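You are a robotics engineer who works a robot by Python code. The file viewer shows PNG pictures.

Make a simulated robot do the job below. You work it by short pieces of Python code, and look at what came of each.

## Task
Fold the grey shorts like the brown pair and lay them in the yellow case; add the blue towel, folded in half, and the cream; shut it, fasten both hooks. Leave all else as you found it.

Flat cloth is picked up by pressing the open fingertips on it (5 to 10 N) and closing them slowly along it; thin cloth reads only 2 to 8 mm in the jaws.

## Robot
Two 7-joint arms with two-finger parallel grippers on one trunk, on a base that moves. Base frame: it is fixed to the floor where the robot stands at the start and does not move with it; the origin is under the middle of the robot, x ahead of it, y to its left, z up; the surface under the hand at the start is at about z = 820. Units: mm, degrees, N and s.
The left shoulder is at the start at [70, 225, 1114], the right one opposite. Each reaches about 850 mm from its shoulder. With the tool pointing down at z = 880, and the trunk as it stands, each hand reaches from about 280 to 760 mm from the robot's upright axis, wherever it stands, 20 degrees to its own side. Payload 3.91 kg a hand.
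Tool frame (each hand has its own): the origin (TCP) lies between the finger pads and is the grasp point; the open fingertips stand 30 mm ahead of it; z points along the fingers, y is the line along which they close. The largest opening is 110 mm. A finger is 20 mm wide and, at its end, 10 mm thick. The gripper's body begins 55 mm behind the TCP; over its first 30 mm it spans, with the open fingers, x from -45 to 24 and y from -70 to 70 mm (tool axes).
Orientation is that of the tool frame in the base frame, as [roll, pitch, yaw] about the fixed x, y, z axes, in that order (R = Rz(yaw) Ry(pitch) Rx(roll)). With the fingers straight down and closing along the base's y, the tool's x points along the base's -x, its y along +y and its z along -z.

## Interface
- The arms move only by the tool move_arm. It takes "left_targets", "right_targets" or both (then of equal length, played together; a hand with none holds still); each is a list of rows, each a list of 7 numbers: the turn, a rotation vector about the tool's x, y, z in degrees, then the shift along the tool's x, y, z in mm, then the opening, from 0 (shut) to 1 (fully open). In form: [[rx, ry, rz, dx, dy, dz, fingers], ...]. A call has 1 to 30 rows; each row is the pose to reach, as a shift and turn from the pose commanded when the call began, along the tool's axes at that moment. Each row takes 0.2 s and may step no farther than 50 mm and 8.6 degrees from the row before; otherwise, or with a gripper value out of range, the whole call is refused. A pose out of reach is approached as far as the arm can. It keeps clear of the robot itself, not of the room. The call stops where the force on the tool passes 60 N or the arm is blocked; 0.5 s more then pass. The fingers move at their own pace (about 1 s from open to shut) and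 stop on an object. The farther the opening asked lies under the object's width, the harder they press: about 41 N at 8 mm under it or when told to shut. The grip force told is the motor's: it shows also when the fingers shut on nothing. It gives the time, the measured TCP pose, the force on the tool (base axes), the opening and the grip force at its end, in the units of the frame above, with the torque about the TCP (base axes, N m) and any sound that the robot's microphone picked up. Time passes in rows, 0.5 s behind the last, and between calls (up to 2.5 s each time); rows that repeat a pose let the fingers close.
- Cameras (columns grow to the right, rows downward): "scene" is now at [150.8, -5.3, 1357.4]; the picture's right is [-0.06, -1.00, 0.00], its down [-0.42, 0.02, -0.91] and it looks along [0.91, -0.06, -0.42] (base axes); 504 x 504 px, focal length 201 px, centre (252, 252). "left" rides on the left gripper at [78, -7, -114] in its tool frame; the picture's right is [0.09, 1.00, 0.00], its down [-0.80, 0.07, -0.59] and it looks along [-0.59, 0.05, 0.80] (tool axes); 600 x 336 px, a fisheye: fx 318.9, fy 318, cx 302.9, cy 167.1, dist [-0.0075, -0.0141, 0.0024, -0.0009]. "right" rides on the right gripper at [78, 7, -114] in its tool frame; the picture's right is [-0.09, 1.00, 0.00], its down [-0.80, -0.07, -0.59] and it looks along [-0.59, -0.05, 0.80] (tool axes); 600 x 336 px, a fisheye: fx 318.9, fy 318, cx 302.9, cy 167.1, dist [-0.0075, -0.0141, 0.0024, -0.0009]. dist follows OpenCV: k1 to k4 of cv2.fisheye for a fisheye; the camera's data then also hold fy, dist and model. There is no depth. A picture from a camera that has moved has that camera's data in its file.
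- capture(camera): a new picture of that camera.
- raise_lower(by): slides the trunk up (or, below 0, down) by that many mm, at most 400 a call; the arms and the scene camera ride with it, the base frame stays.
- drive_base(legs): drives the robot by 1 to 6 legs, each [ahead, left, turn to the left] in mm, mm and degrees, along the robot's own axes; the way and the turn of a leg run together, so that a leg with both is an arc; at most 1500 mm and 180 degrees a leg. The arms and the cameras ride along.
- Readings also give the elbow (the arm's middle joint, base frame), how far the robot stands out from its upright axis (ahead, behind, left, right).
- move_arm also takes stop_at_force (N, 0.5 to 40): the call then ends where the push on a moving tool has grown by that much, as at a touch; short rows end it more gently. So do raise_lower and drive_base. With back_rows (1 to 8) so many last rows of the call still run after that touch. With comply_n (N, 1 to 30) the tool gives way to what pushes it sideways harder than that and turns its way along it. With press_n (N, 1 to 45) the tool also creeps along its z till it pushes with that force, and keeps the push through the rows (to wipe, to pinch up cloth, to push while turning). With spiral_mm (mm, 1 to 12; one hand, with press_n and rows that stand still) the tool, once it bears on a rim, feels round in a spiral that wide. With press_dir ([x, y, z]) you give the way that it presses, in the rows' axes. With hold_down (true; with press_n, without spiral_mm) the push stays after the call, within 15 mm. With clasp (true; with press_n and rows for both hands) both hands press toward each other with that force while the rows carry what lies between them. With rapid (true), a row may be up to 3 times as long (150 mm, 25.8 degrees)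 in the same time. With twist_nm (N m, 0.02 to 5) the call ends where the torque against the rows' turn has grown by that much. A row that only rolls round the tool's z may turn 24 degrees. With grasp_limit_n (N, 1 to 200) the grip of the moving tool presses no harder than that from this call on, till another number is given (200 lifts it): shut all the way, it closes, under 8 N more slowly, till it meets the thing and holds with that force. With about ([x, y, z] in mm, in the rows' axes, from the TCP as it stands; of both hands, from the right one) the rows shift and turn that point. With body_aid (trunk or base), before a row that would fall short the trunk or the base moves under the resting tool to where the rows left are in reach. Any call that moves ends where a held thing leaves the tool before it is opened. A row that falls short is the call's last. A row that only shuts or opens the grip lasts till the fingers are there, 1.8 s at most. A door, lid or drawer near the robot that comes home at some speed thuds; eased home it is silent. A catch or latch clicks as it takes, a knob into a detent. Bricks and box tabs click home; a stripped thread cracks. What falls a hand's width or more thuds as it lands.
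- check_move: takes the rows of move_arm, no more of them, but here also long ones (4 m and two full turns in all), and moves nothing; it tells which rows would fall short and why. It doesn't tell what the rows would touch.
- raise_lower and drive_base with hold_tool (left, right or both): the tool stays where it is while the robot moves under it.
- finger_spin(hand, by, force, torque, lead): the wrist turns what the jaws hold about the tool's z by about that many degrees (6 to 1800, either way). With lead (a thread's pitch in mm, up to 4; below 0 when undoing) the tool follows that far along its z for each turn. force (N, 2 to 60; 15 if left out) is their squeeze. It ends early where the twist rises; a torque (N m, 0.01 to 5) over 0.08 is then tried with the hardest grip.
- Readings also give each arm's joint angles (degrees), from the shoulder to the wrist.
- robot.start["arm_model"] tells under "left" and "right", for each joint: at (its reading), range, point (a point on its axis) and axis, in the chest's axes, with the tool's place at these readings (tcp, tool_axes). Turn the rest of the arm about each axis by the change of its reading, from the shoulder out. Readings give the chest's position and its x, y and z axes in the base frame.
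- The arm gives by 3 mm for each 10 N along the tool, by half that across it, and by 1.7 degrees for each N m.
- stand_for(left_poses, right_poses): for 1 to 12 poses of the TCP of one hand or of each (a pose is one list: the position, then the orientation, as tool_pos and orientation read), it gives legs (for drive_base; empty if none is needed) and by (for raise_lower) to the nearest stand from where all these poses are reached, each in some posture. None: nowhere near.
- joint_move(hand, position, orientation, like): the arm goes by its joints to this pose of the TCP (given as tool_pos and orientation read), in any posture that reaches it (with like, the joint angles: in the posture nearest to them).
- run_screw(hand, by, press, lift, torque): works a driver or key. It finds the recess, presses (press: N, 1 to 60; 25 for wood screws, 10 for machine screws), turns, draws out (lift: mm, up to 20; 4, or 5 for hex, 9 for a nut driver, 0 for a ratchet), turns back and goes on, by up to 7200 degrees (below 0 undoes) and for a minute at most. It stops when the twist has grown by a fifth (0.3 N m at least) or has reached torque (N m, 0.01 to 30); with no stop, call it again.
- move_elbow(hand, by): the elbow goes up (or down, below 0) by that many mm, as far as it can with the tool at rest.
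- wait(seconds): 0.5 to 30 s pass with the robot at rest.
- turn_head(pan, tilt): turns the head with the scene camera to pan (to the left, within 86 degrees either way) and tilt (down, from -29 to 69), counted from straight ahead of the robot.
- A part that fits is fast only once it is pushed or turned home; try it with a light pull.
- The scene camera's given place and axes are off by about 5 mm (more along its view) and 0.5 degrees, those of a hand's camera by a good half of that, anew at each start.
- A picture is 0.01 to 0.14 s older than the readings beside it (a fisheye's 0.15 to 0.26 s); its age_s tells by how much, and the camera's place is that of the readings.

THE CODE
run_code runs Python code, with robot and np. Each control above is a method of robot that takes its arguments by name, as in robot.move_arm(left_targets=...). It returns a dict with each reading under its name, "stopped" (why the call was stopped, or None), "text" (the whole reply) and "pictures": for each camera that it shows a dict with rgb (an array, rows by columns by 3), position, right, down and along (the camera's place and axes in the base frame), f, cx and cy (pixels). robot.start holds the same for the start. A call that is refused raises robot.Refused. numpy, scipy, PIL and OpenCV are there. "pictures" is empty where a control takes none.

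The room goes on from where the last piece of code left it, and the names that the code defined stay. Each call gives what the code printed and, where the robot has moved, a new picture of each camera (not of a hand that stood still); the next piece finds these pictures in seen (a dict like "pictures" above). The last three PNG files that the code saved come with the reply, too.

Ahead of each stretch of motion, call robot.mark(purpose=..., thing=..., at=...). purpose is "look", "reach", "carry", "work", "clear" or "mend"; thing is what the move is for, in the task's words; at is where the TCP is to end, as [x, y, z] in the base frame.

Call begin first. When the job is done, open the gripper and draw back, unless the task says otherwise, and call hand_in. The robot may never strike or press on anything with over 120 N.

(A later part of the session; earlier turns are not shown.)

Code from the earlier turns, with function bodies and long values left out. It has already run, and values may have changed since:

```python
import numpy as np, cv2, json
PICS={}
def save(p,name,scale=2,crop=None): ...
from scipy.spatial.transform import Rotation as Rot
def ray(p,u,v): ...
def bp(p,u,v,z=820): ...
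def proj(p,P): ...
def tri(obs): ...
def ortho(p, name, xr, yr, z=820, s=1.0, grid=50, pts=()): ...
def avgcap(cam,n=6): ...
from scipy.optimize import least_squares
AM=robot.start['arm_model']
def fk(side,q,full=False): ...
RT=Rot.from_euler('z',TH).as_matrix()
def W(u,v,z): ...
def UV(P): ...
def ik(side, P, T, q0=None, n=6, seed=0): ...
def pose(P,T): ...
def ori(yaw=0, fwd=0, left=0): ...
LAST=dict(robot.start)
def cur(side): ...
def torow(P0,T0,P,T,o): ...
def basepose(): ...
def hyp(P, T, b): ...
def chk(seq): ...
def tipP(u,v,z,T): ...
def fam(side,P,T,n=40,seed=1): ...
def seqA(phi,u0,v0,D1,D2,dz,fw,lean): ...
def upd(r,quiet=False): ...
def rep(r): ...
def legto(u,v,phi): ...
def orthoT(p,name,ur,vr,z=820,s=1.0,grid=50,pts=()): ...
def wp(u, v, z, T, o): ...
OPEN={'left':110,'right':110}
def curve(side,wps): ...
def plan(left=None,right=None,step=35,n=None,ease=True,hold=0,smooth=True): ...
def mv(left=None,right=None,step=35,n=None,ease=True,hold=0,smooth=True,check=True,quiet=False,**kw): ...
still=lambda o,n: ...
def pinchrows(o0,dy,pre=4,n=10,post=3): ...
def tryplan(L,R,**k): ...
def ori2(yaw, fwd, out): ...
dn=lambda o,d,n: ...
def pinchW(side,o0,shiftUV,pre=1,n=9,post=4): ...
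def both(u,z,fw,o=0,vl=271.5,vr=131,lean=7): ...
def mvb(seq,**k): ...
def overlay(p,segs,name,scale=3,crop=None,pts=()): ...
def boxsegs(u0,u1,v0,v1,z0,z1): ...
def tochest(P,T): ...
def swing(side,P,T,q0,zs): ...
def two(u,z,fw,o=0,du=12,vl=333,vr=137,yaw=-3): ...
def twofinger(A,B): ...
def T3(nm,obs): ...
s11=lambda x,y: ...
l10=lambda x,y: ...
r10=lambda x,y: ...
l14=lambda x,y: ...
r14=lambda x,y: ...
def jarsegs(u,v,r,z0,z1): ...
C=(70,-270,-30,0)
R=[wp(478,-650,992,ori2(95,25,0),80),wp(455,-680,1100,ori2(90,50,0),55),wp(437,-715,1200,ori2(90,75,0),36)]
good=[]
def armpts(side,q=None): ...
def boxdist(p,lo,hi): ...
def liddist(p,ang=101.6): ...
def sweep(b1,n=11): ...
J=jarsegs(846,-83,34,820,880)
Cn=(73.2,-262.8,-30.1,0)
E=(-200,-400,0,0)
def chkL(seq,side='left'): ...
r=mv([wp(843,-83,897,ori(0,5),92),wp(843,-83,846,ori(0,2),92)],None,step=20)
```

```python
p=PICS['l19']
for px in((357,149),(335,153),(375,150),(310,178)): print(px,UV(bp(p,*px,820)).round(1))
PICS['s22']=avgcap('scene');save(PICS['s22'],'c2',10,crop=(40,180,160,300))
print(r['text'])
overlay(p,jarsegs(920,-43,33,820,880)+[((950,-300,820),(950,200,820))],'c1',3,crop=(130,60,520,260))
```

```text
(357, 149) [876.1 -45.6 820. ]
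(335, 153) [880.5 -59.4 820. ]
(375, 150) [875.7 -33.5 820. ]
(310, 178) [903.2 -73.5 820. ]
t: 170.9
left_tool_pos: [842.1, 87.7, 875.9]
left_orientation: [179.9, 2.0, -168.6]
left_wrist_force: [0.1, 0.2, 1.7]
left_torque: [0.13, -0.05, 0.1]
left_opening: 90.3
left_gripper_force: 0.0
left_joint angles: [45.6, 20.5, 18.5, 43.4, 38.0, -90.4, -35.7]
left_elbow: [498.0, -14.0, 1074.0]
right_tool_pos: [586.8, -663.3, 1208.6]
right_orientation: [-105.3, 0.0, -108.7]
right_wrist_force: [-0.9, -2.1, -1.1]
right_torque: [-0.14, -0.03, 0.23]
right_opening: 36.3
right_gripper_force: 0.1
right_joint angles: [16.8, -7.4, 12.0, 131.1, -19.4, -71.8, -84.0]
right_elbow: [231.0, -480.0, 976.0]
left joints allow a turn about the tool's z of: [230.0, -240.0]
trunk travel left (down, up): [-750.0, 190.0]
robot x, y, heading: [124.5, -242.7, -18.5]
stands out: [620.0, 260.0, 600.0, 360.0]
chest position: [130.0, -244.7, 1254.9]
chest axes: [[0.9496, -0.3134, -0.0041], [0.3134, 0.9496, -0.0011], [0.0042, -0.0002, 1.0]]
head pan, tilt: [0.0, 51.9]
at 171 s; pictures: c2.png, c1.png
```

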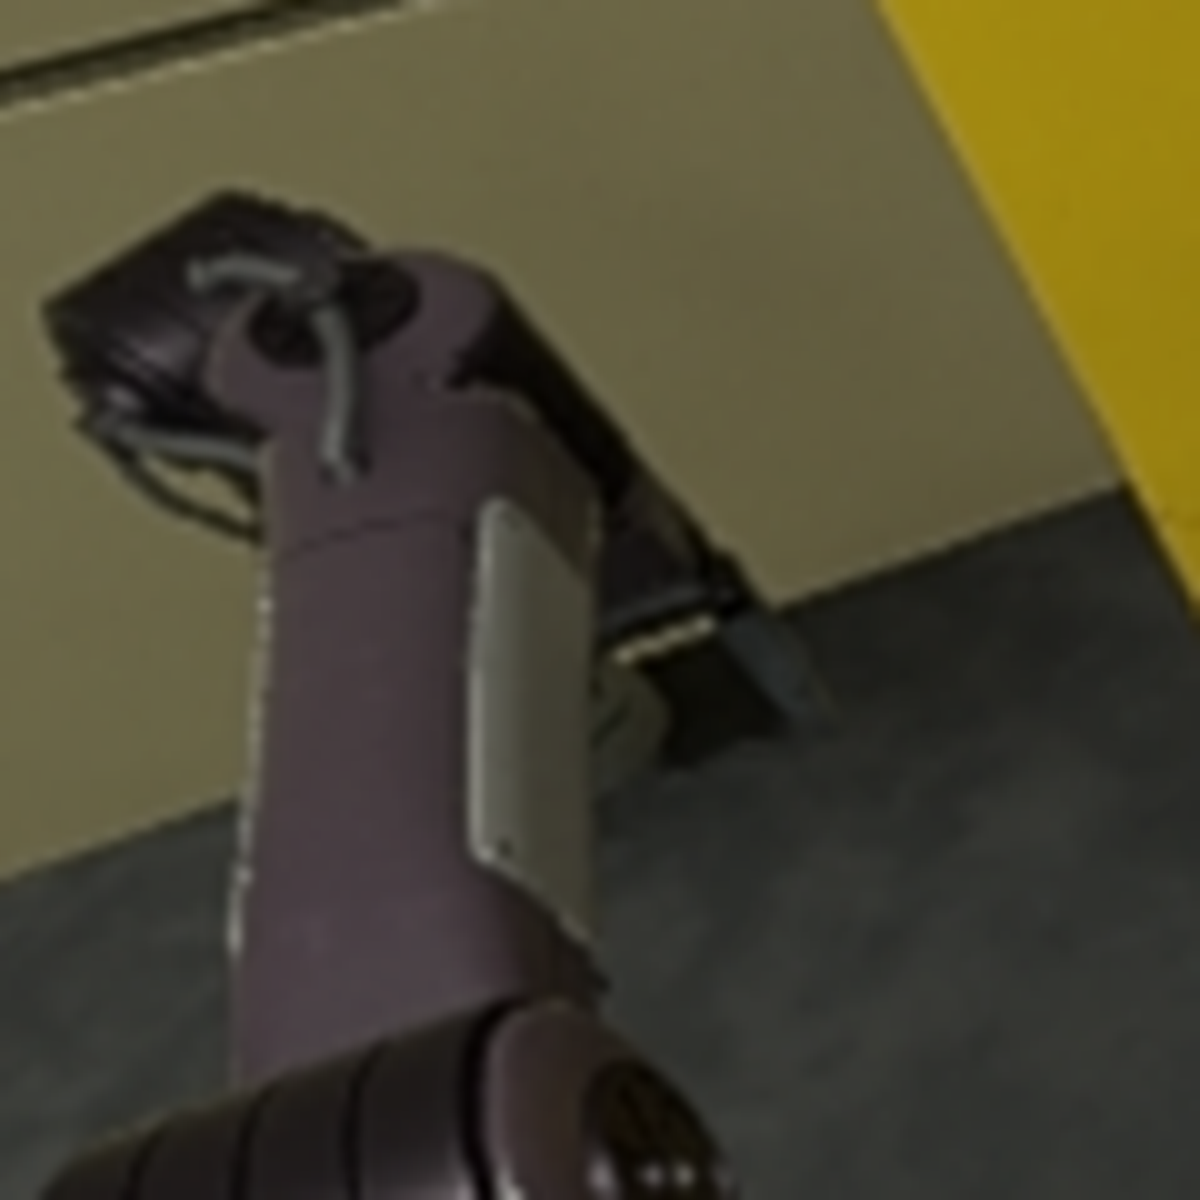

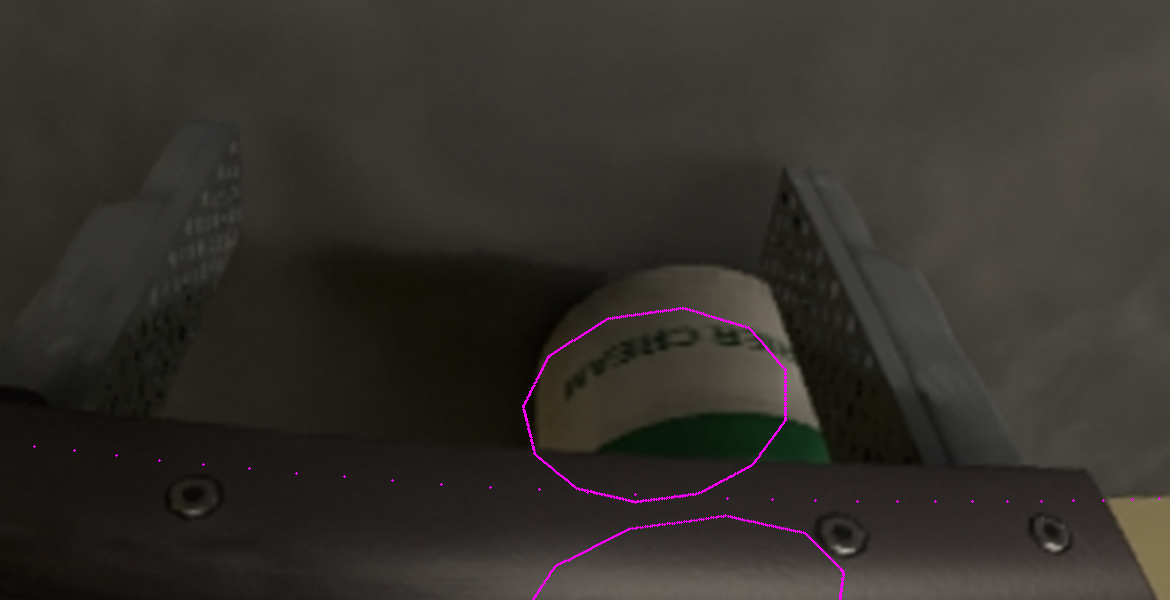

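```python
JAR=np.array([908,-38])
def ikq(side,P,T,q0):
    m=AM[side];lo=np.array(m['range'])[:,0]+3;hi=np.array(m['range'])[:,1]-3
    P,T=tochest(P,T);q0=np.array(q0,float)
    f=lambda q:(lambda pt:np.r_[pt[0]-P,Rot.from_matrix(pt[1]@T.T).as_rotvec()*300,(q-q0)*0.01])(fk(side,q))
    r=least_squares(f,np.clip(q0,lo+.1,hi-.1),bounds=(lo,hi));return r.x,np.linalg.norm(r.fun[:6])
def fkw(side,q):
    P,T=fk(side,q);C_=np.array(LAST['chest position']);A=np.array(LAST['chest axes']).T
    return C_+A@P,A@T
def jpath(side,q1,o=92,n=13,show=True):
    q0=np.array(LAST[side+'_joint angles'])
    for t in np.linspace(0,1,n):
        q=q0*(1-t)+q1*t;P,T=fkw(side,q)
        tips=[UV(P+T@np.array([sx*10,sy*(o/2+5),30])) for sx in(-1,1) for sy in(-1,1)]
        dj=min(np.hypot(max(0,np.linalg.norm(p[:2]-JAR)-34),max(0,p[2]-880)) for p in tips)
        print(round(t,2),UV(P+30*T[:,2]).round(),(RT.T@T[:,2]).round(2),'low',round(min(p[2] for p in tips)),'jar',round(dj),'elbow',UV(armpts(side,q)[1]).round())
for tgt in(wp(835,-42,945,ori(0,8),92),):
    q,e=ikq('left',*tgt[:2],[95,20,-120,45,-70,25,120]);print(q.round(),e);jpath('left',q)
```

```text
[ 104.   58. -124.   53.  -70.   15.  118.] 0.0022425125193385764
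0.0 [841. -82. 848.] [ 0.04 -0.   -1.  ] low 848 jar 24 elbow [ 486. -113. 1073.]
0.08 [917. -80. 924.] [ 0.29  0.19 -0.94] low 911 jar 52 elbow [ 502. -109. 1096.]
0.17 [ 980.  -97. 1008.] [ 0.54  0.29 -0.79] low 985 jar 139 elbow [ 515. -104. 1118.]
0.25 [1025. -133. 1086.] [ 0.74  0.29 -0.61] low 1059 jar 229 elbow [ 525.  -97. 1141.]
0.33 [1050. -181. 1147.] [ 0.88  0.2  -0.44] low 1116 jar 307 elbow [ 533.  -89. 1163.]
0.42 [1058. -230. 1180.] [ 0.94  0.07 -0.33] low 1149 jar 359 elbow [ 538.  -80. 1184.]
0.5 [1054. -269. 1184.] [ 0.95 -0.08 -0.3 ] low 1153 jar 379 elbow [ 541.  -69. 1204.]
0.58 [1042. -288. 1160.] [ 0.91 -0.19 -0.37] low 1131 jar 365 elbow [ 542.  -56. 1222.]
0.67 [1022. -280. 1118.] [ 0.83 -0.25 -0.5 ] low 1091 jar 320 elbow [ 541.  -42. 1239.]
0.75 [ 994. -246. 1065.] [ 0.72 -0.24 -0.65] low 1046 jar 248 elbow [ 537.  -27. 1254.]
0.83 [ 954. -188. 1014.] [ 0.56 -0.17 -0.81] low 1002 jar 159 elbow [ 532.  -11. 1267.]
0.92 [ 901. -116.  973.] [ 0.37 -0.08 -0.93] low 968 jar 90 elbow [ 526.    6. 1279.]
1.0 [835. -42. 945.] [ 0.14 -0.   -0.99] low 944 jar 80 elbow [ 517.   23. 1287.]
at 171 s; pictures: none, as the robot has not moved
```

```python
qg,e=ikq('left',*wp(912,-38,847,ori(0,16),92)[:2],[58,12,0,28,0,-70,10]);print('grasp',qg.round(),e)
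qp,e=ikq('left',*wp(905,-38,905,ori(0,22),92)[:2],[58,12,0,28,0,-70,10]);print('pre',qp.round(),e)
for tgt,q0 in((wp(845,-70,925,ori(0,38),92),[40,15,10,60,10,-70,-5]),(wp(850,-60,930,ori(0,42),92),[40,15,5,60,5,-70,0])):
    q,e=ikq('left',*tgt[:2],q0);print(q.round(),e);jpath('left',q,n=9)
```

```text
grasp [ 46.  29.  24.  36. -10. -72.   3.] 0.001803513610452916
pre [ 38.  24.  30.  58.  -9. -80.   1.] 0.0023816925404404215
[ 20.   7.  35.  92.   4. -74. -12.] 0.001736479046615828
0.0 [841. -82. 848.] [ 0.04 -0.   -1.  ] low 848 jar 24 elbow [ 486. -113. 1073.]
0.12 [849. -88. 851.] [ 0.11 -0.   -0.99] low 850 jar 15 elbow [ 475. -115. 1059.]
0.25 [855. -92. 856.] [ 0.19 -0.01 -0.98] low 854 jar 8 elbow [ 463. -117. 1046.]
0.38 [859. -93. 862.] [ 0.26 -0.01 -0.96] low 860 jar 4 elbow [ 449. -118. 1033.]
0.5 [861. -93. 871.] [ 0.34 -0.01 -0.94] low 868 jar 2 elbow [ 435. -119. 1021.]
0.62 [860. -90. 882.] [ 0.41 -0.01 -0.91] low 877 jar 6 elbow [ 421. -120. 1010.]
0.75 [858. -85. 894.] [ 0.48 -0.01 -0.88] low 889 jar 20 elbow [ 405. -120. 1000.]
0.88 [853. -78. 909.] [ 0.55 -0.01 -0.83] low 903 jar 37 elbow [ 389. -120.  990.]
1.0 [845. -70. 925.] [ 0.62 -0.   -0.79] low 919 jar 55 elbow [ 372. -119.  982.]
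[ 18.   7.  38.  93.  -4. -70.  -6.] 0.002001122678621277
0.0 [841. -82. 848.] [ 0.04 -0.   -1.  ] low 848 jar 24 elbow [ 486. -113. 1073.]
0.12 [850. -86. 850.] [ 0.12 -0.   -0.99] low 849 jar 13 elbow [ 474. -115. 1059.]
0.25 [858. -89. 854.] [ 0.2  -0.   -0.98] low 852 jar 5 elbow [ 461. -116. 1045.]
0.38 [863. -89. 861.] [ 0.29 -0.01 -0.96] low 858 jar 0 elbow [ 447. -117. 1031.]
0.5 [866. -86. 870.] [ 0.37 -0.01 -0.93] low 866 jar 0 elbow [ 433. -117. 1019.]
0.62 [867. -82. 882.] [ 0.45 -0.01 -0.89] low 877 jar 7 elbow [ 417. -116. 1007.]
0.75 [864. -76. 896.] [ 0.53 -0.01 -0.85] low 891 jar 21 elbow [ 400. -116.  997.]
0.88 [859. -69. 912.] [ 0.6  -0.01 -0.8 ] low 906 jar 37 elbow [ 383. -115.  987.]
1.0 [850. -60. 930.] [ 0.67 -0.   -0.74] low 923 jar 57 elbow [ 365. -114.  979.]
at 171 s; pictures: none, as the robot has not moved
```

```python
robot.mark(purpose="mend",thing="the cream, pushed aside: get over it again",at=W(904,-38,941).round().tolist())
upd(robot.raise_lower(by=65))
PICS['l20']=avgcap('left');overlay(PICS['l20'],jarsegs(908,-38,34,820,880),'c1',3,crop=(130,30,520,260))
qg,e=ikq('left',*wp(912,-38,912,ori(0,16),100)[:2],[55,20,10,30,-5,-70,5]);print('grasp',qg.round(),e);jpath('left',qg,n=7)
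```

```text
t=172.3 stopped=None
 left tcpUV=[842.2 -83.6 940. ] tip=[843.2 -83.5 910. ] z=[ 0.03  0.   -1.  ] F=[1.  1.1 1.5] open=90.3 gf=0.1 q=[45, 20, 19, 44, 38, -90, -36]
 right tcpUV=[ 441.3 -767.9 1273.4] tip=[ 466.3 -782.6 1265.5] z=[ 0.83 -0.49 -0.26] F=[-0.7 -1.8 -0.6] open=36.3 gf=0.0 q=[17, -7, 12, 131, -20, -72, -84]
 base uv=[  73.2 -262.8] phi=-30.1 chest z=1320.0
grasp [ 46.  29.  24.  36. -10. -72.   3.] 0.0012674902531007776
0.0 [840. -82. 912.] [ 0.04  0.   -1.  ] low 912 jar 40 elbow [ 486. -113. 1138.]
0.17 [854. -67. 911.] [ 0.07  0.03 -1.  ] low 909 jar 37 elbow [ 487. -106. 1140.]
0.33 [867. -55. 910.] [ 0.11  0.05 -0.99] low 907 jar 36 elbow [ 489.  -99. 1142.]
0.5 [880. -46. 910.] [ 0.15  0.06 -0.99] low 906 jar 36 elbow [ 491.  -92. 1145.]
0.67 [893. -41. 910.] [ 0.19  0.05 -0.98] low 906 jar 36 elbow [ 492.  -84. 1147.]
0.83 [903. -38. 911.] [ 0.24  0.03 -0.97] low 907 jar 33 elbow [ 493.  -77. 1150.]
1.0 [912. -38. 912.] [ 0.28 -0.   -0.96] low 909 jar 34 elbow [ 494.  -70. 1152.]
at 172 s; pictures: scene, right, left, c1.png
```

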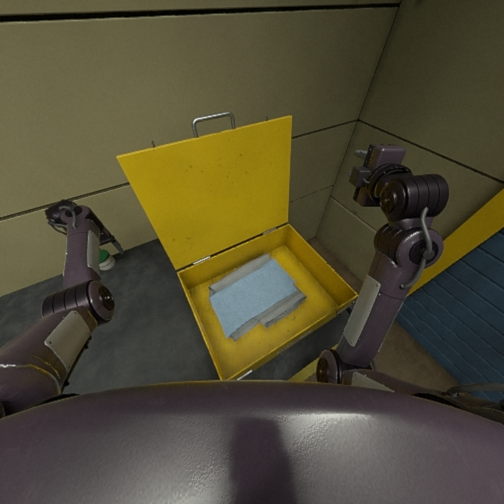

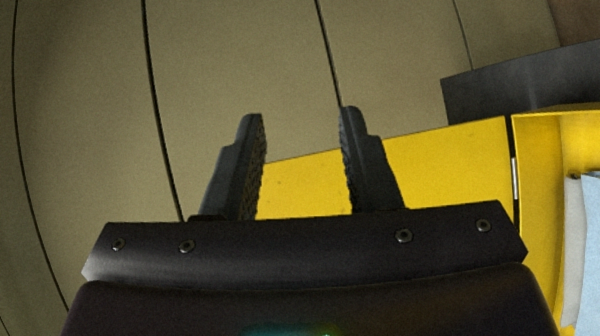

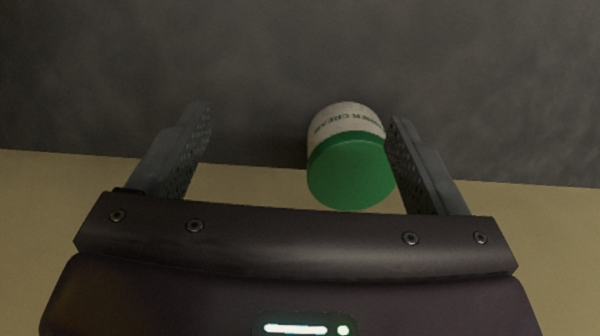

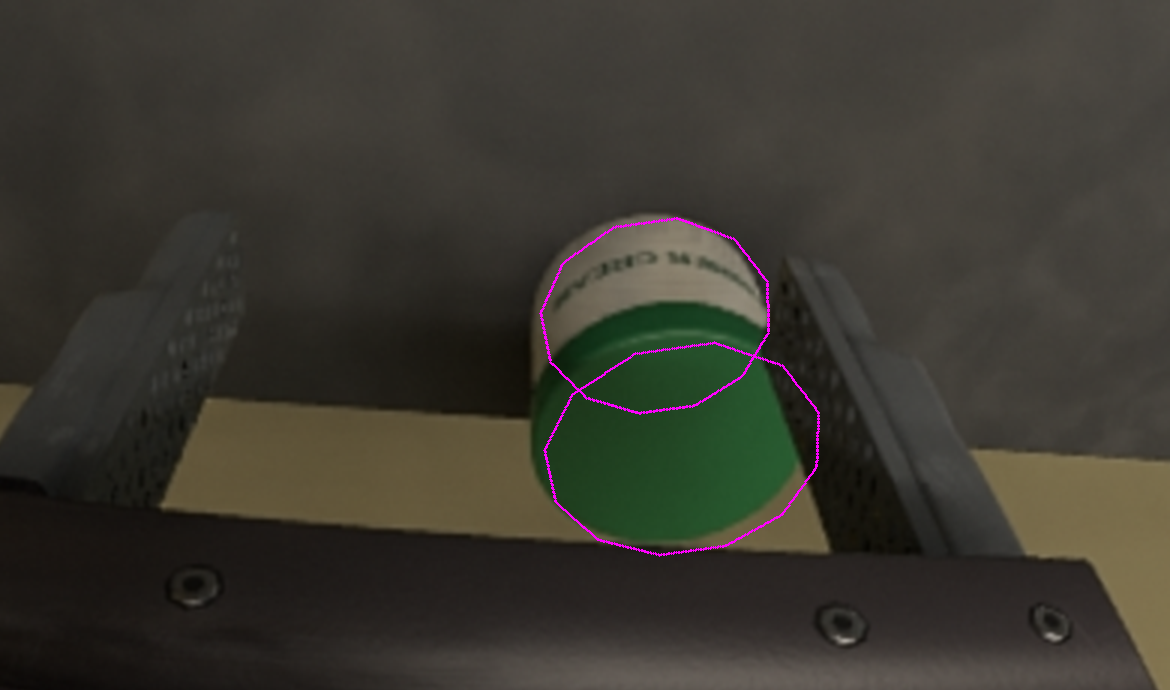

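```python
JAR=np.array([904,-41])
P,T,_=wp(911,-41,911,ori(0,15),90)
qg,e=ikq('left',P,T,qg);pp=pose(P,T)
upd(robot.joint_move(hand='left',position=pp[:3],orientation=pp[3:],like=[float(x) for x in qg]))
PICS['l21']=avgcap('left');overlay(PICS['l21'],jarsegs(904,-41,34,820,880),'c1',3,crop=(130,0,480,240))
```

```text
t=174.5 stopped=None
 left tcpUV=[903.2 -41.8 940. ] tip=[910.9 -41.7 911. ] z=[ 0.26  0.   -0.97] F=[-0.5  1.   0. ] open=90.3 gf=0.1 q=[46, 29, 24, 37, -9, -74, 3]
 right tcpUV=[ 441.6 -767.7 1273.9] tip=[ 466.5 -782.3 1266. ] z=[ 0.83 -0.49 -0.26] F=[-0.3 -1.3 -0.1] open=36.3 gf=0.1 q=[17, -8, 12, 131, -20, -72, -84]
 base uv=[  73.2 -262.8] phi=-30.1 chest z=1320.1
at 174 s; pictures: scene, left, c1.png
```

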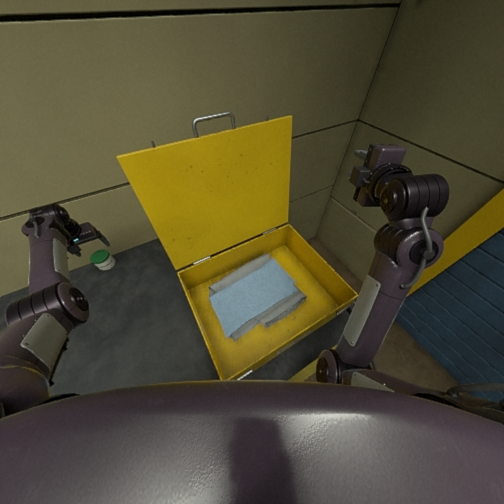

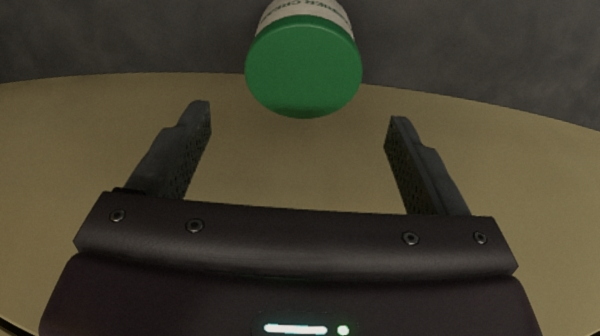

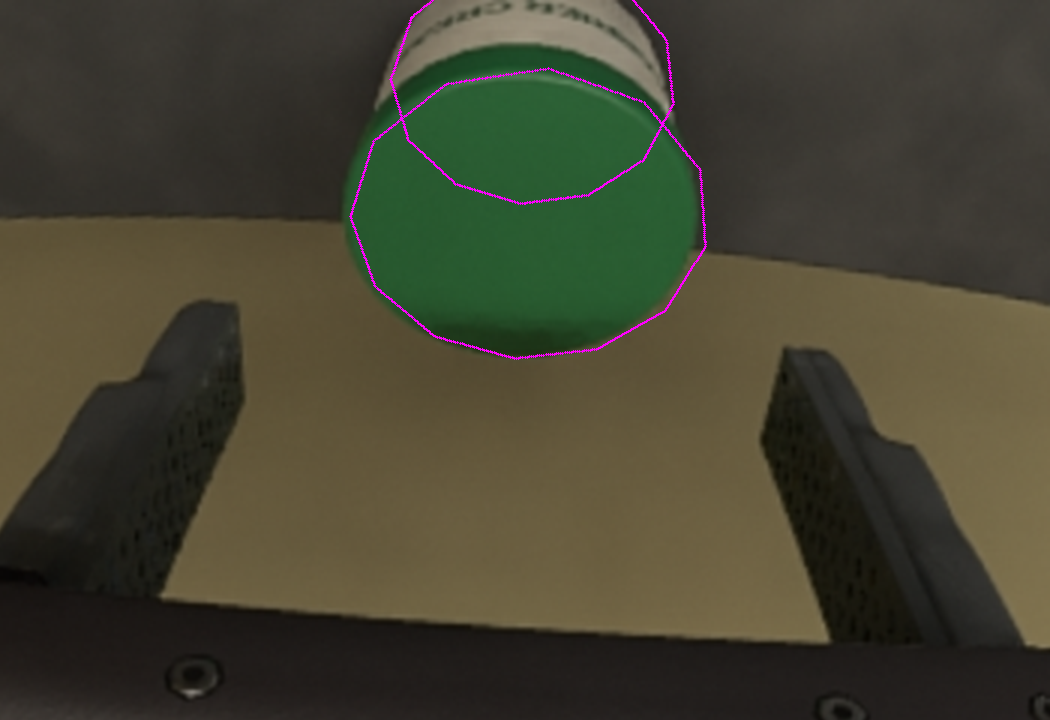

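```python
robot.mark(purpose="reach",thing="the cream",at=W(903,-42,877).round().tolist())
upd(robot.raise_lower(by=-63))
PICS['l22']=avgcap('left');overlay(PICS['l22'],jarsegs(904,-42,34,820,880),'c1',3,crop=(130,0,480,240))
upd(robot.move_arm(left_targets=[[0,0,0,0,0,0,76/110],[0,0,0,0,0,0,0]],grasp_limit_n=15));OPEN['left']=0
```

```text
t=175.8 stopped=None
 left tcpUV=[903.1 -40.7 878.5] tip=[910.7 -40.7 849.5] z=[ 0.26  0.   -0.97] F=[0.2 1.3 0.9] open=90.3 gf=0.1 q=[46, 29, 24, 38, -10, -74, 3]
 right tcpUV=[ 441.5 -767.5 1211.1] tip=[ 466.5 -782.2 1203.2] z=[ 0.83 -0.49 -0.26] F=[-0.7 -2.2 -0.7] open=36.3 gf=0.0 q=[17, -8, 12, 131, -19, -72, -84]
 base uv=[  73.2 -262.8] phi=-30.1 chest z=1256.5
t=178.4 stopped=None
 left tcpUV=[902.8 -41.  877.3] tip=[910.5 -40.9 848.3] z=[ 0.26  0.   -0.97] F=[-0.6  0.3  2.9] open=64.4 gf=11.8 q=[45, 29, 24, 37, -9, -74, 3]
 right tcpUV=[ 441.1 -767.8 1210.7] tip=[ 466.1 -782.4 1202.8] z=[ 0.83 -0.49 -0.26] F=[-0.9 -1.6 -0.5] open=36.3 gf=0.1 q=[17, -8, 12, 131, -19, -72, -84]
 base uv=[  73.2 -262.8] phi=-30.1 chest z=1256.6
left joints allow a turn about the tool's z of: [220.0, -230.0]
at 178 s; pictures: scene, right, left, c1.png
```

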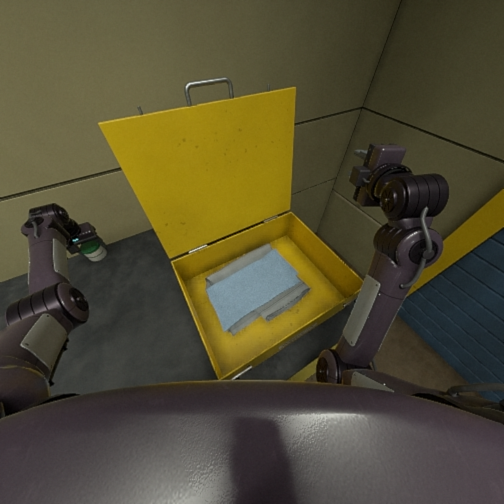

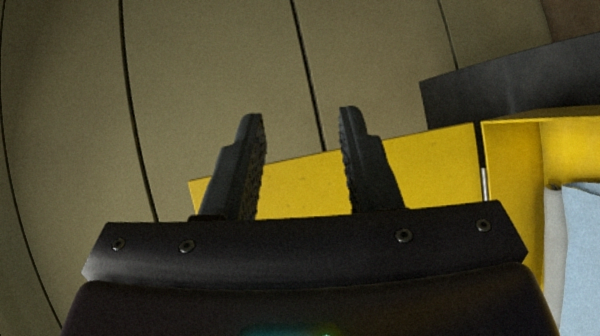

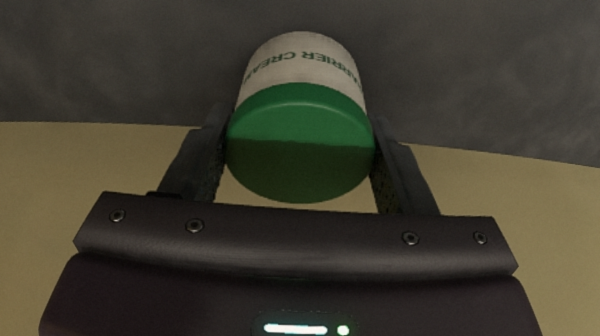

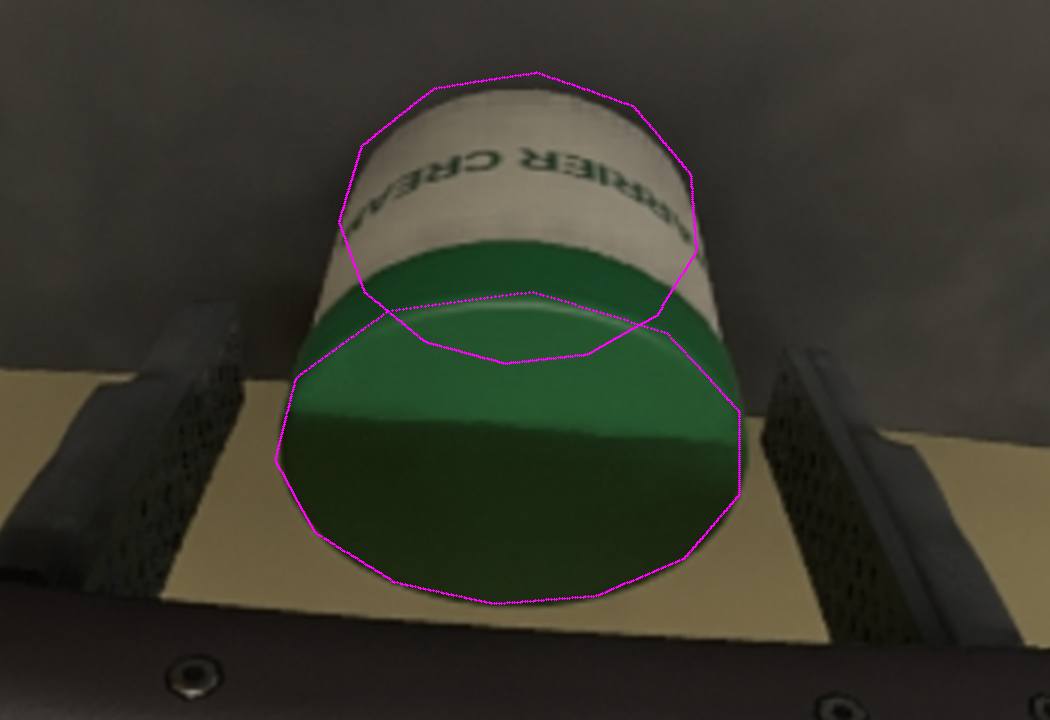

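```python
robot.mark(purpose="carry",thing="the cream into the yellow case",at=W(322,-385,882).round().tolist())
upd(robot.raise_lower(by=160))
sweep((-190,-400,0))
upd(robot.drive_base(legs=[legto(-190,-400,0)]))
def tcpP(u,v,z,T,o=0): return (W(u,v,z),T,o)
Pp,Tp,_=tcpP(320,-388,LAST['left_tool_pos'][2],ori(0,13))
for q0 in([25,-15,-15,90,-5,-100,20],[30,0,-40,90,-20,-100,40]):
    qp,e=ikq('left',Pp,Tp,q0);print(qp.round(),e)
    JAR=np.array([0,0]);jpath('left',qp,n=7)
```

```text
t=181.0 stopped=None
 left tcpUV=[ 903.2  -40.5 1035.9] tip=[ 910.8  -40.5 1006.9] z=[ 0.25  0.   -0.97] F=[0.3 0.1 0.2] open=64.0 gf=12.4 q=[45, 29, 24, 38, -10, -74, 3]
 right tcpUV=[ 442.4 -768.  1369.6] tip=[ 467.4 -782.7 1361.7] z=[ 0.83 -0.49 -0.26] F=[-0.4 -1.1  0.3] open=36.3 gf=0.1 q=[17, -7, 12, 131, -20, -72, -84]
 base uv=[  73.2 -262.8] phi=-30.1 chest z=1416.8
left axis distance to case, lid (upper arm, forearm, hand, fingers) [[367.0, 282.0], [367.0, 232.0], [384.0, 299.0], [376.0, 335.0]]
right axis distance to case, lid (upper arm, forearm, hand, fingers) [[203.0, 512.0], [203.0, 424.0], [435.0, 307.0], [413.0, 234.0]]
t=183.6 stopped=None
 left tcpUV=[ 415.1  203.2 1037.4] tip=[ 421.8  207.  1008.4] z=[ 0.22  0.13 -0.97] F=[-0.9  1.  -0.5] open=64.0 gf=12.8 q=[46, 29, 24, 37, -10, -74, 3]
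 right tcpUV=[ 377.7 -657.  1370.6] tip=[ 406.6 -657.2 1362.7] z=[ 0.96 -0.01 -0.26] F=[ 0.4 -1.2 -0.8] open=36.3 gf=0.2 q=[17, -8, 12, 131, -20, -72, -84]
 base uv=[-193.5 -406.4] phi=0.0 chest z=1416.8
[ 17.  -2. -31.  91.  -1. -96.  32.] 0.0009601666357627838
0.0 [ 419.  206. 1011.] [ 0.22  0.13 -0.97] low 1009 jar 442 elbow [  75.  -27. 1248.]
0.17 [ 434.  141. 1000.] [ 0.17  0.19 -0.97] low 993 jar 426 elbow [  71.  -54. 1222.]
0.33 [445.  55. 989.] [ 0.16  0.22 -0.96] low 979 jar 411 elbow [  61.  -82. 1198.]
0.5 [443. -47. 979.] [ 0.17  0.22 -0.96] low 968 jar 400 elbow [  46. -112. 1177.]
0.67 [ 424. -161.  976.] [ 0.19  0.19 -0.96] low 966 jar 399 elbow [  28. -141. 1159.]
0.83 [ 384. -277.  984.] [ 0.21  0.11 -0.97] low 977 jar 415 elbow [   6. -171. 1145.]
1.0 [ 327. -388. 1008.] [ 0.22  0.   -0.97] low 1006 jar 447 elbow [ -19. -201. 1135.]
[ 17.  -4. -27.  91. -15. -96.  42.] 0.0005080288776764791
0.0 [ 419.  206. 1011.] [ 0.22  0.13 -0.97] low 1009 jar 442 elbow [  75.  -27. 1248.]
0.17 [435. 135. 998.] [ 0.18  0.17 -0.97] low 992 jar 425 elbow [  71.  -55. 1222.]
0.33 [444.  46. 985.] [ 0.16  0.19 -0.97] low 977 jar 408 elbow [  61.  -84. 1198.]
0.5 [440. -57. 975.] [ 0.16  0.19 -0.97] low 966 jar 397 elbow [  46. -114. 1176.]
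0.67 [ 420. -169.  972.] [ 0.18  0.16 -0.97] low 964 jar 397 elbow [  27. -145. 1158.]
0.83 [ 381. -282.  982.] [ 0.2   0.1  -0.97] low 976 jar 414 elbow [   5. -176. 1144.]
1.0 [ 327. -388. 1008.] [ 0.22  0.   -0.97] low 1006 jar 447 elbow [ -20. -207. 1136.]
at 184 s; pictures: scene, right, left
```

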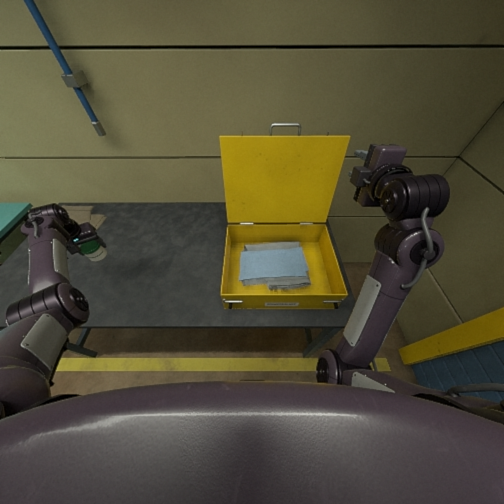

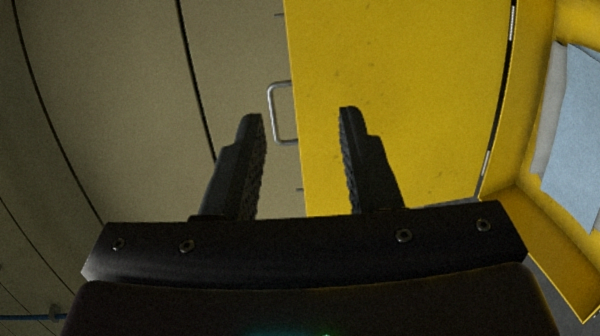

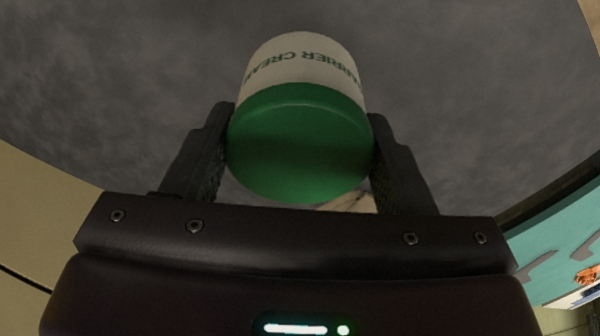

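```python
Tg=ori(0,15);jarb=[Tg.T@(RT@np.array([34*np.cos(a),34*np.sin(a),-57.5])) for a in np.linspace(0,2*np.pi,12)]
Pp,Tp,_=tcpP(320,-388,1082,ori(0,13))
qp,e=ikq('left',Pp,Tp,[20,-4,-25,100,-8,-104,35]);print(qp.round(),e)
q0=np.array(LAST['left_joint angles'])
for t in np.linspace(0,1,13):
    P,T=fkw('left',q0*(1-t)+qp*t);b=[UV(P+T@j) for j in jarb]
    print(round(t,2),UV(P).round(),'jar low',round(min(x[2] for x in b)),'v min',round(min(x[1] for x in b)))
```

```text
[  19.   -5.  -28.   95.   -8. -103.   36.] 0.0001442339659619011
0.0 [ 413.  203. 1040.] jar low 983 v min 169
0.08 [ 422.  168. 1037.] jar low 978 v min 137
0.17 [ 431.  129. 1034.] jar low 974 v min 100
0.25 [ 438.   86. 1031.] jar low 970 v min 58
0.33 [ 442.   38. 1029.] jar low 967 v min 11
0.42 [ 443.  -13. 1027.] jar low 965 v min -39
0.5 [ 439.  -67. 1026.] jar low 964 v min -93
0.58 [ 431. -123. 1028.] jar low 966 v min -149
0.67 [ 418. -179. 1032.] jar low 970 v min -205
0.75 [ 400. -234. 1039.] jar low 978 v min -262
0.83 [ 377. -289. 1049.] jar low 989 v min -318
0.92 [ 351. -340. 1064.] jar low 1004 v min -371
1.0 [ 320. -388. 1082.] jar low 1023 v min -422
at 184 s; pictures: none, as the robot has not moved
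```

```python
pp=pose(Pp,Tp)
upd(robot.joint_move(hand='left',position=pp[:3],orientation=pp[3:],like=[float(x) for x in qp]))
PICS['l23']=avgcap('left');PICS['s23']=avgcap('scene')
S=boxsegs(259,619,-750,-292,820,951)
P,T=cur('left');c=UV(P)
overlay(PICS['l23'],S+jarsegs(c[0]+2,c[1],34,824,824),'c1',2)
overlay(PICS['s23'],S+jarsegs(c[0]+2,c[1],34,824,824),'c2',6,crop=(190,190,370,340))
```

```text
t=187.1 stopped=None
 left tcpUV=[ 320.1 -387.8 1081.9] tip=[ 326.8 -387.9 1052.7] z=[ 0.22 -0.   -0.97] F=[-1.4 -0.3 -0.8] open=64.0 gf=12.3 q=[18, -5, -28, 97, -7, -103, 35]
 right tcpUV=[ 378.4 -658.7 1370.2] tip=[ 407.3 -658.9 1362.3] z=[ 0.96 -0.01 -0.26] F=[ 0.3 -1.4 -0.6] open=36.3 gf=0.0 q=[17, -7, 12, 131, -20, -72, -83]
 base uv=[-193.4 -406.3] phi=0.0 chest z=1417.0
at 187 s; pictures: scene, left, c1.png, c2.png
```

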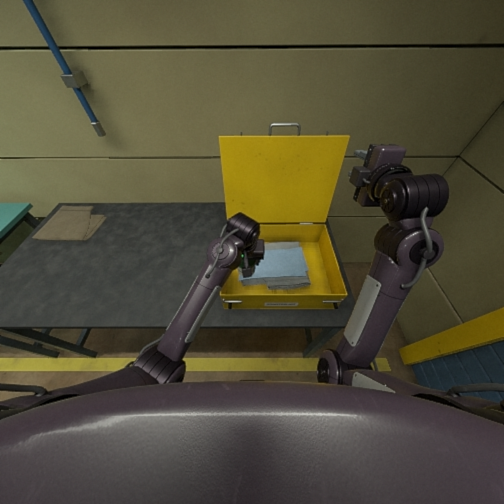

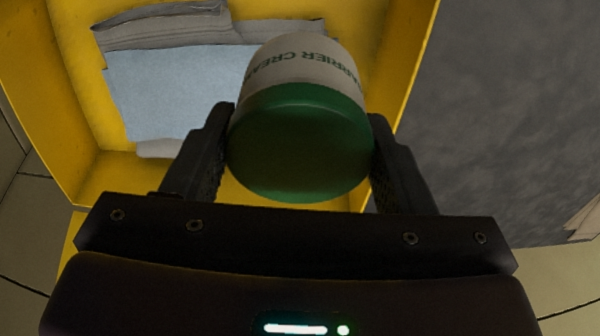

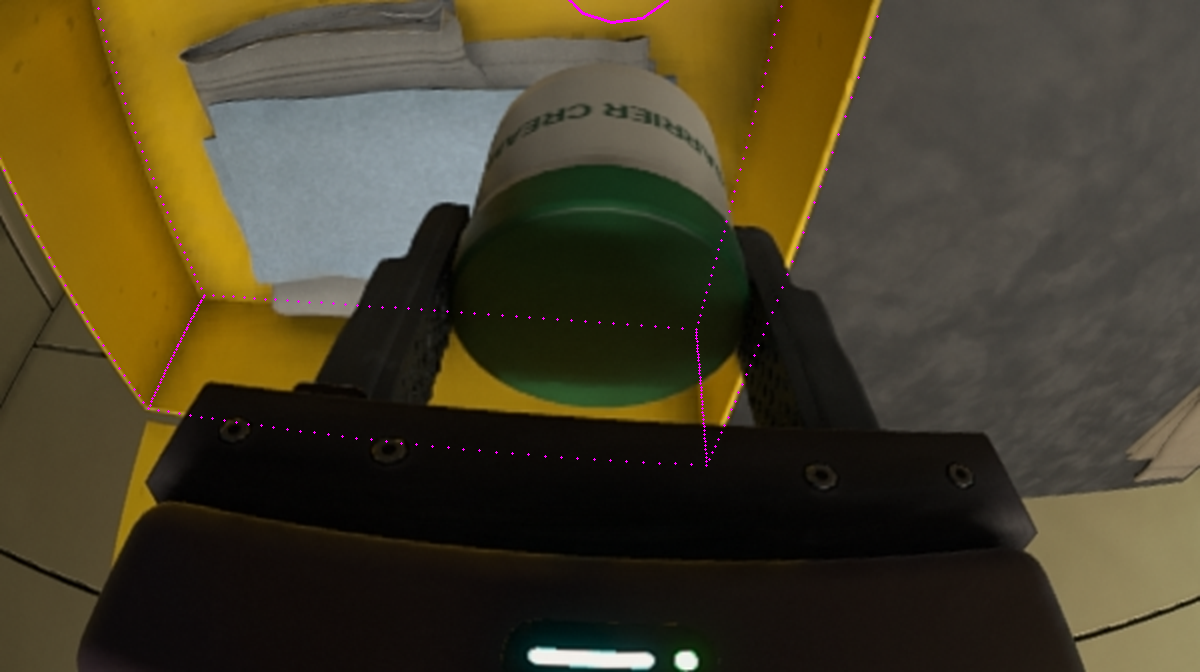

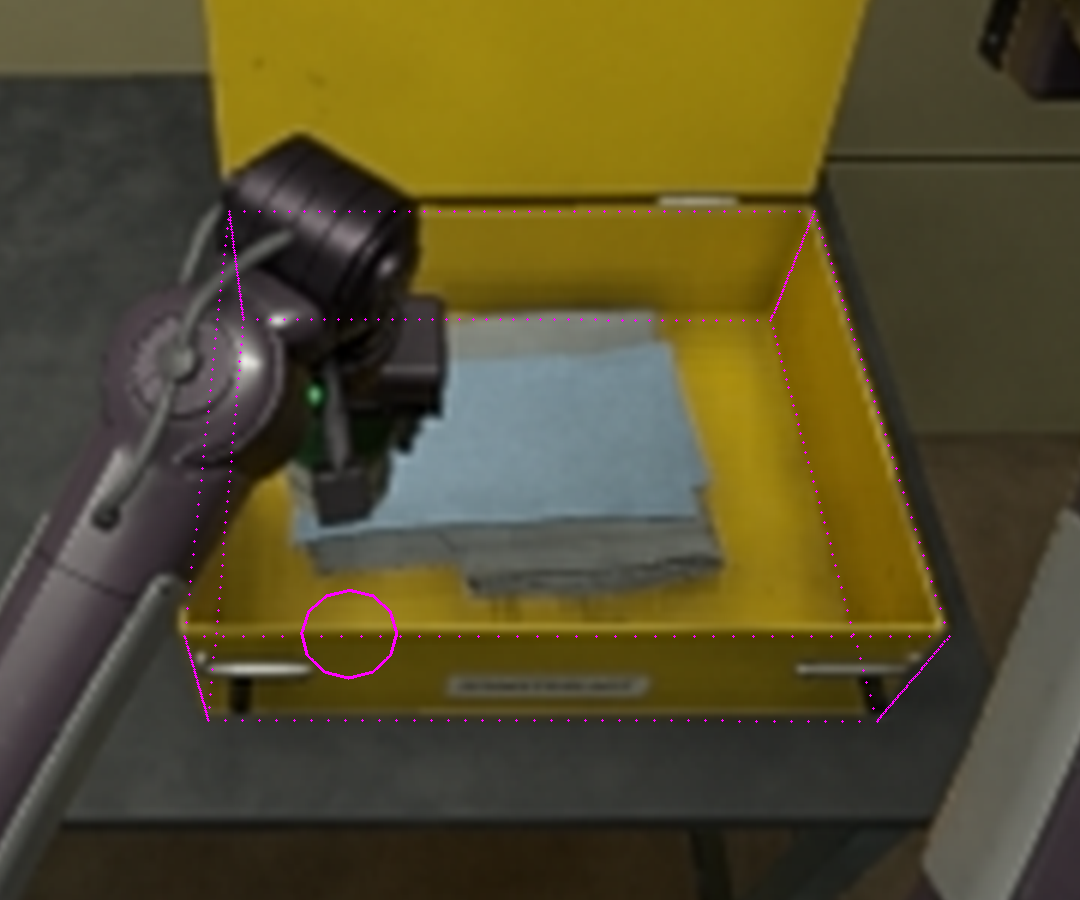

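```python
upd(robot.raise_lower(by=-160))
r=upd(robot.raise_lower(by=-45,stop_at_force=6))
save(avgcap('scene'),'c2',6,crop=(170,170,370,340))
```

```text
t=189.6 stopped=None
 left tcpUV=[ 319.5 -387.9  922.9] tip=[ 326.3 -388.   893.7] z=[ 0.22 -0.   -0.97] F=[0.4 1.1 0.3] open=64.0 gf=12.4 q=[18, -4, -28, 97, -7, -103, 35]
 right tcpUV=[ 376.8 -658.7 1210.6] tip=[ 405.8 -658.9 1202.7] z=[ 0.96 -0.01 -0.26] F=[-0.2 -0.4 -0.3] open=36.3 gf=0.1 q=[17, -7, 12, 131, -20, -72, -83]
 base uv=[-193.4 -406.3] phi=0.0 chest z=1256.6
t=193.1 stopped=the force on the tool changed by as much as was asked; the commanded pose is now the measured one
 left tcpUV=[ 320.1 -387.6  881. ] tip=[ 326.9 -387.6  851.8] z=[ 0.22  0.   -0.97] F=[ 0.5 -0.1  0.4] open=64.0 gf=13.0 q=[18, -4, -28, 97, -6, -104, 35]
 right tcpUV=[ 378.4 -658.9 1165.5] tip=[ 407.4 -659.  1157.6] z=[ 0.96 -0.01 -0.26] F=[ 1.2 -3.  -0.7] open=36.3 gf=0.1 q=[17, -7, 12, 131, -20, -72, -83]
 base uv=[-193.4 -406.3] phi=0.0 chest z=1212.2
stopped: the force on the tool changed by as much as was asked; the commanded pose is now the measured one
at 193 s; pictures: scene, right, left, c2.png
```

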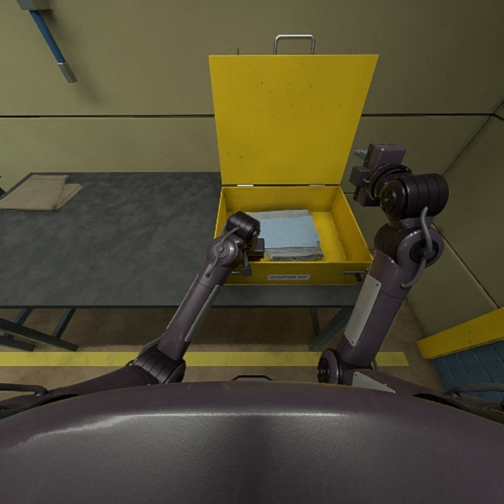

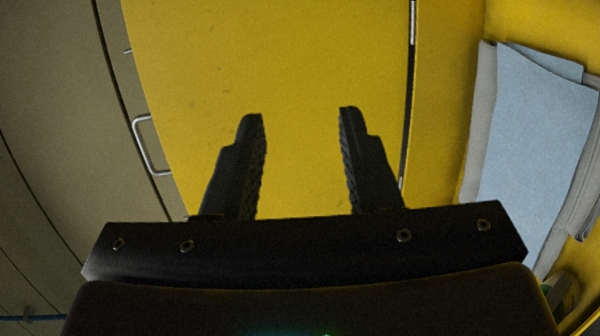

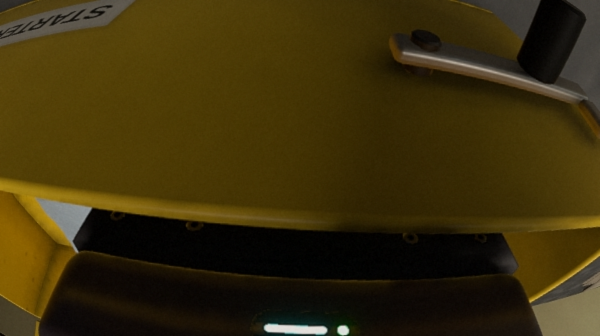

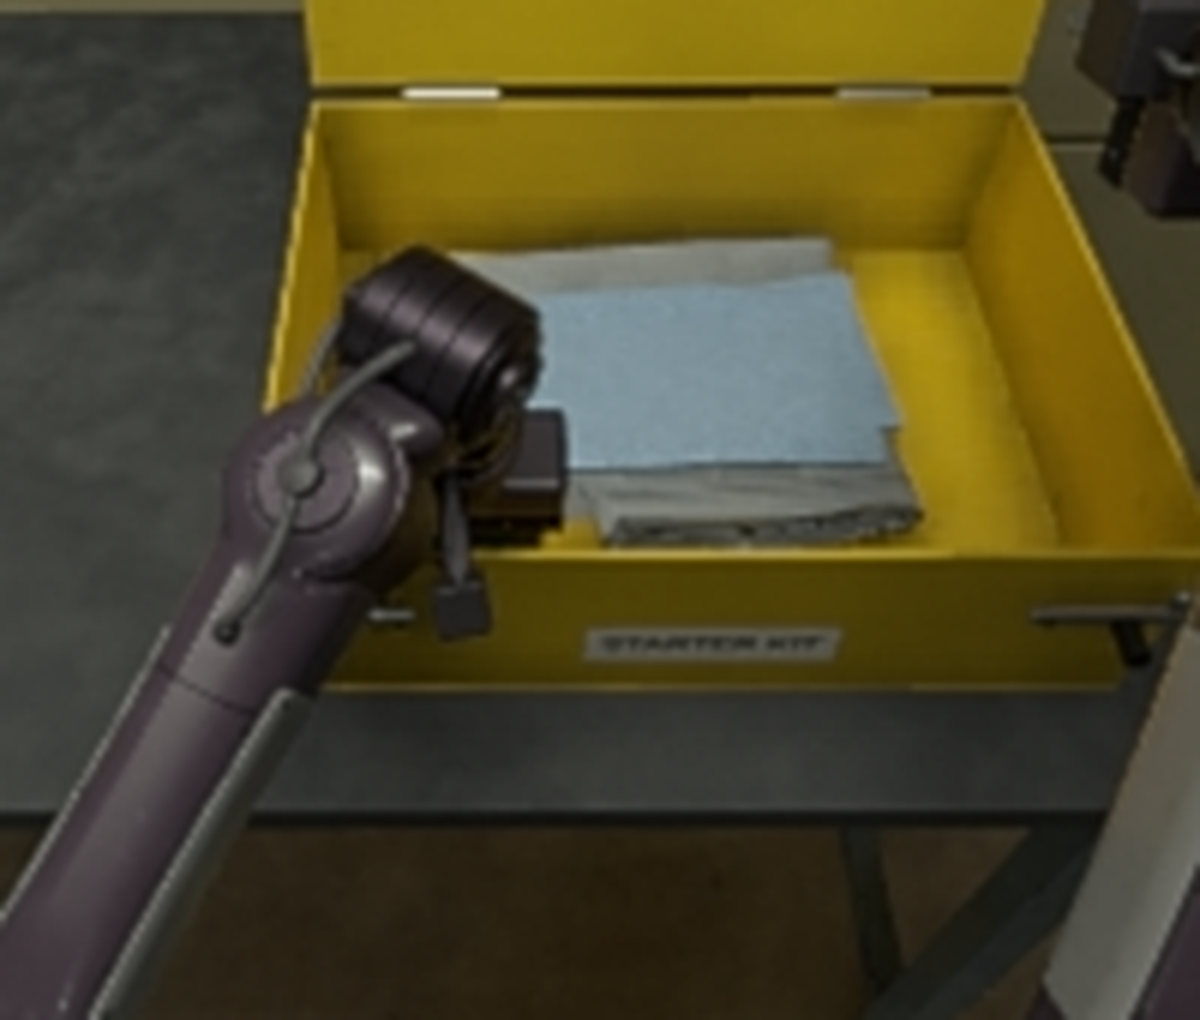

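```python
PICS['l24']=avgcap('left');PICS['r24']=avgcap('right')
robot.mark(purpose="clear",thing="the cream: let go in the case",at=W(320,-388,1085).round().tolist())
upd(robot.move_arm(left_targets=[[0,0,0,0,0,0,86/110]],grasp_limit_n=200),True);OPEN['left']=86
upd(robot.raise_lower(by=203))
PICS['s25']=avgcap('scene');PICS['r25']=avgcap('right');PICS['l25']=avgcap('left')
save(PICS['l24'],'c1',4,crop=(360,0,600,160));save(PICS['r25'],'c2',5,crop=(220,0,400,220))
```

```text
t=197.1 stopped=None
 left tcpUV=[ 320.3 -387.7 1082.9] tip=[ 327.  -387.7 1053.7] z=[ 0.22  0.   -0.97] F=[ 0.8 -0.2  0.5] open=86.2 gf=0.1 q=[18, -4, -28, 97, -7, -103, 35]
 right tcpUV=[ 378.4 -659.2 1368.1] tip=[ 407.3 -659.4 1360.2] z=[ 0.96 -0.01 -0.26] F=[ 1.9 -2.2 -0.4] open=36.3 gf=0.1 q=[17, -7, 12, 131, -20, -72, -83]
 base uv=[-193.4 -406.3] phi=0.0 chest z=1415.7
at 197 s; pictures: scene, right, left, c1.png, c2.png
```

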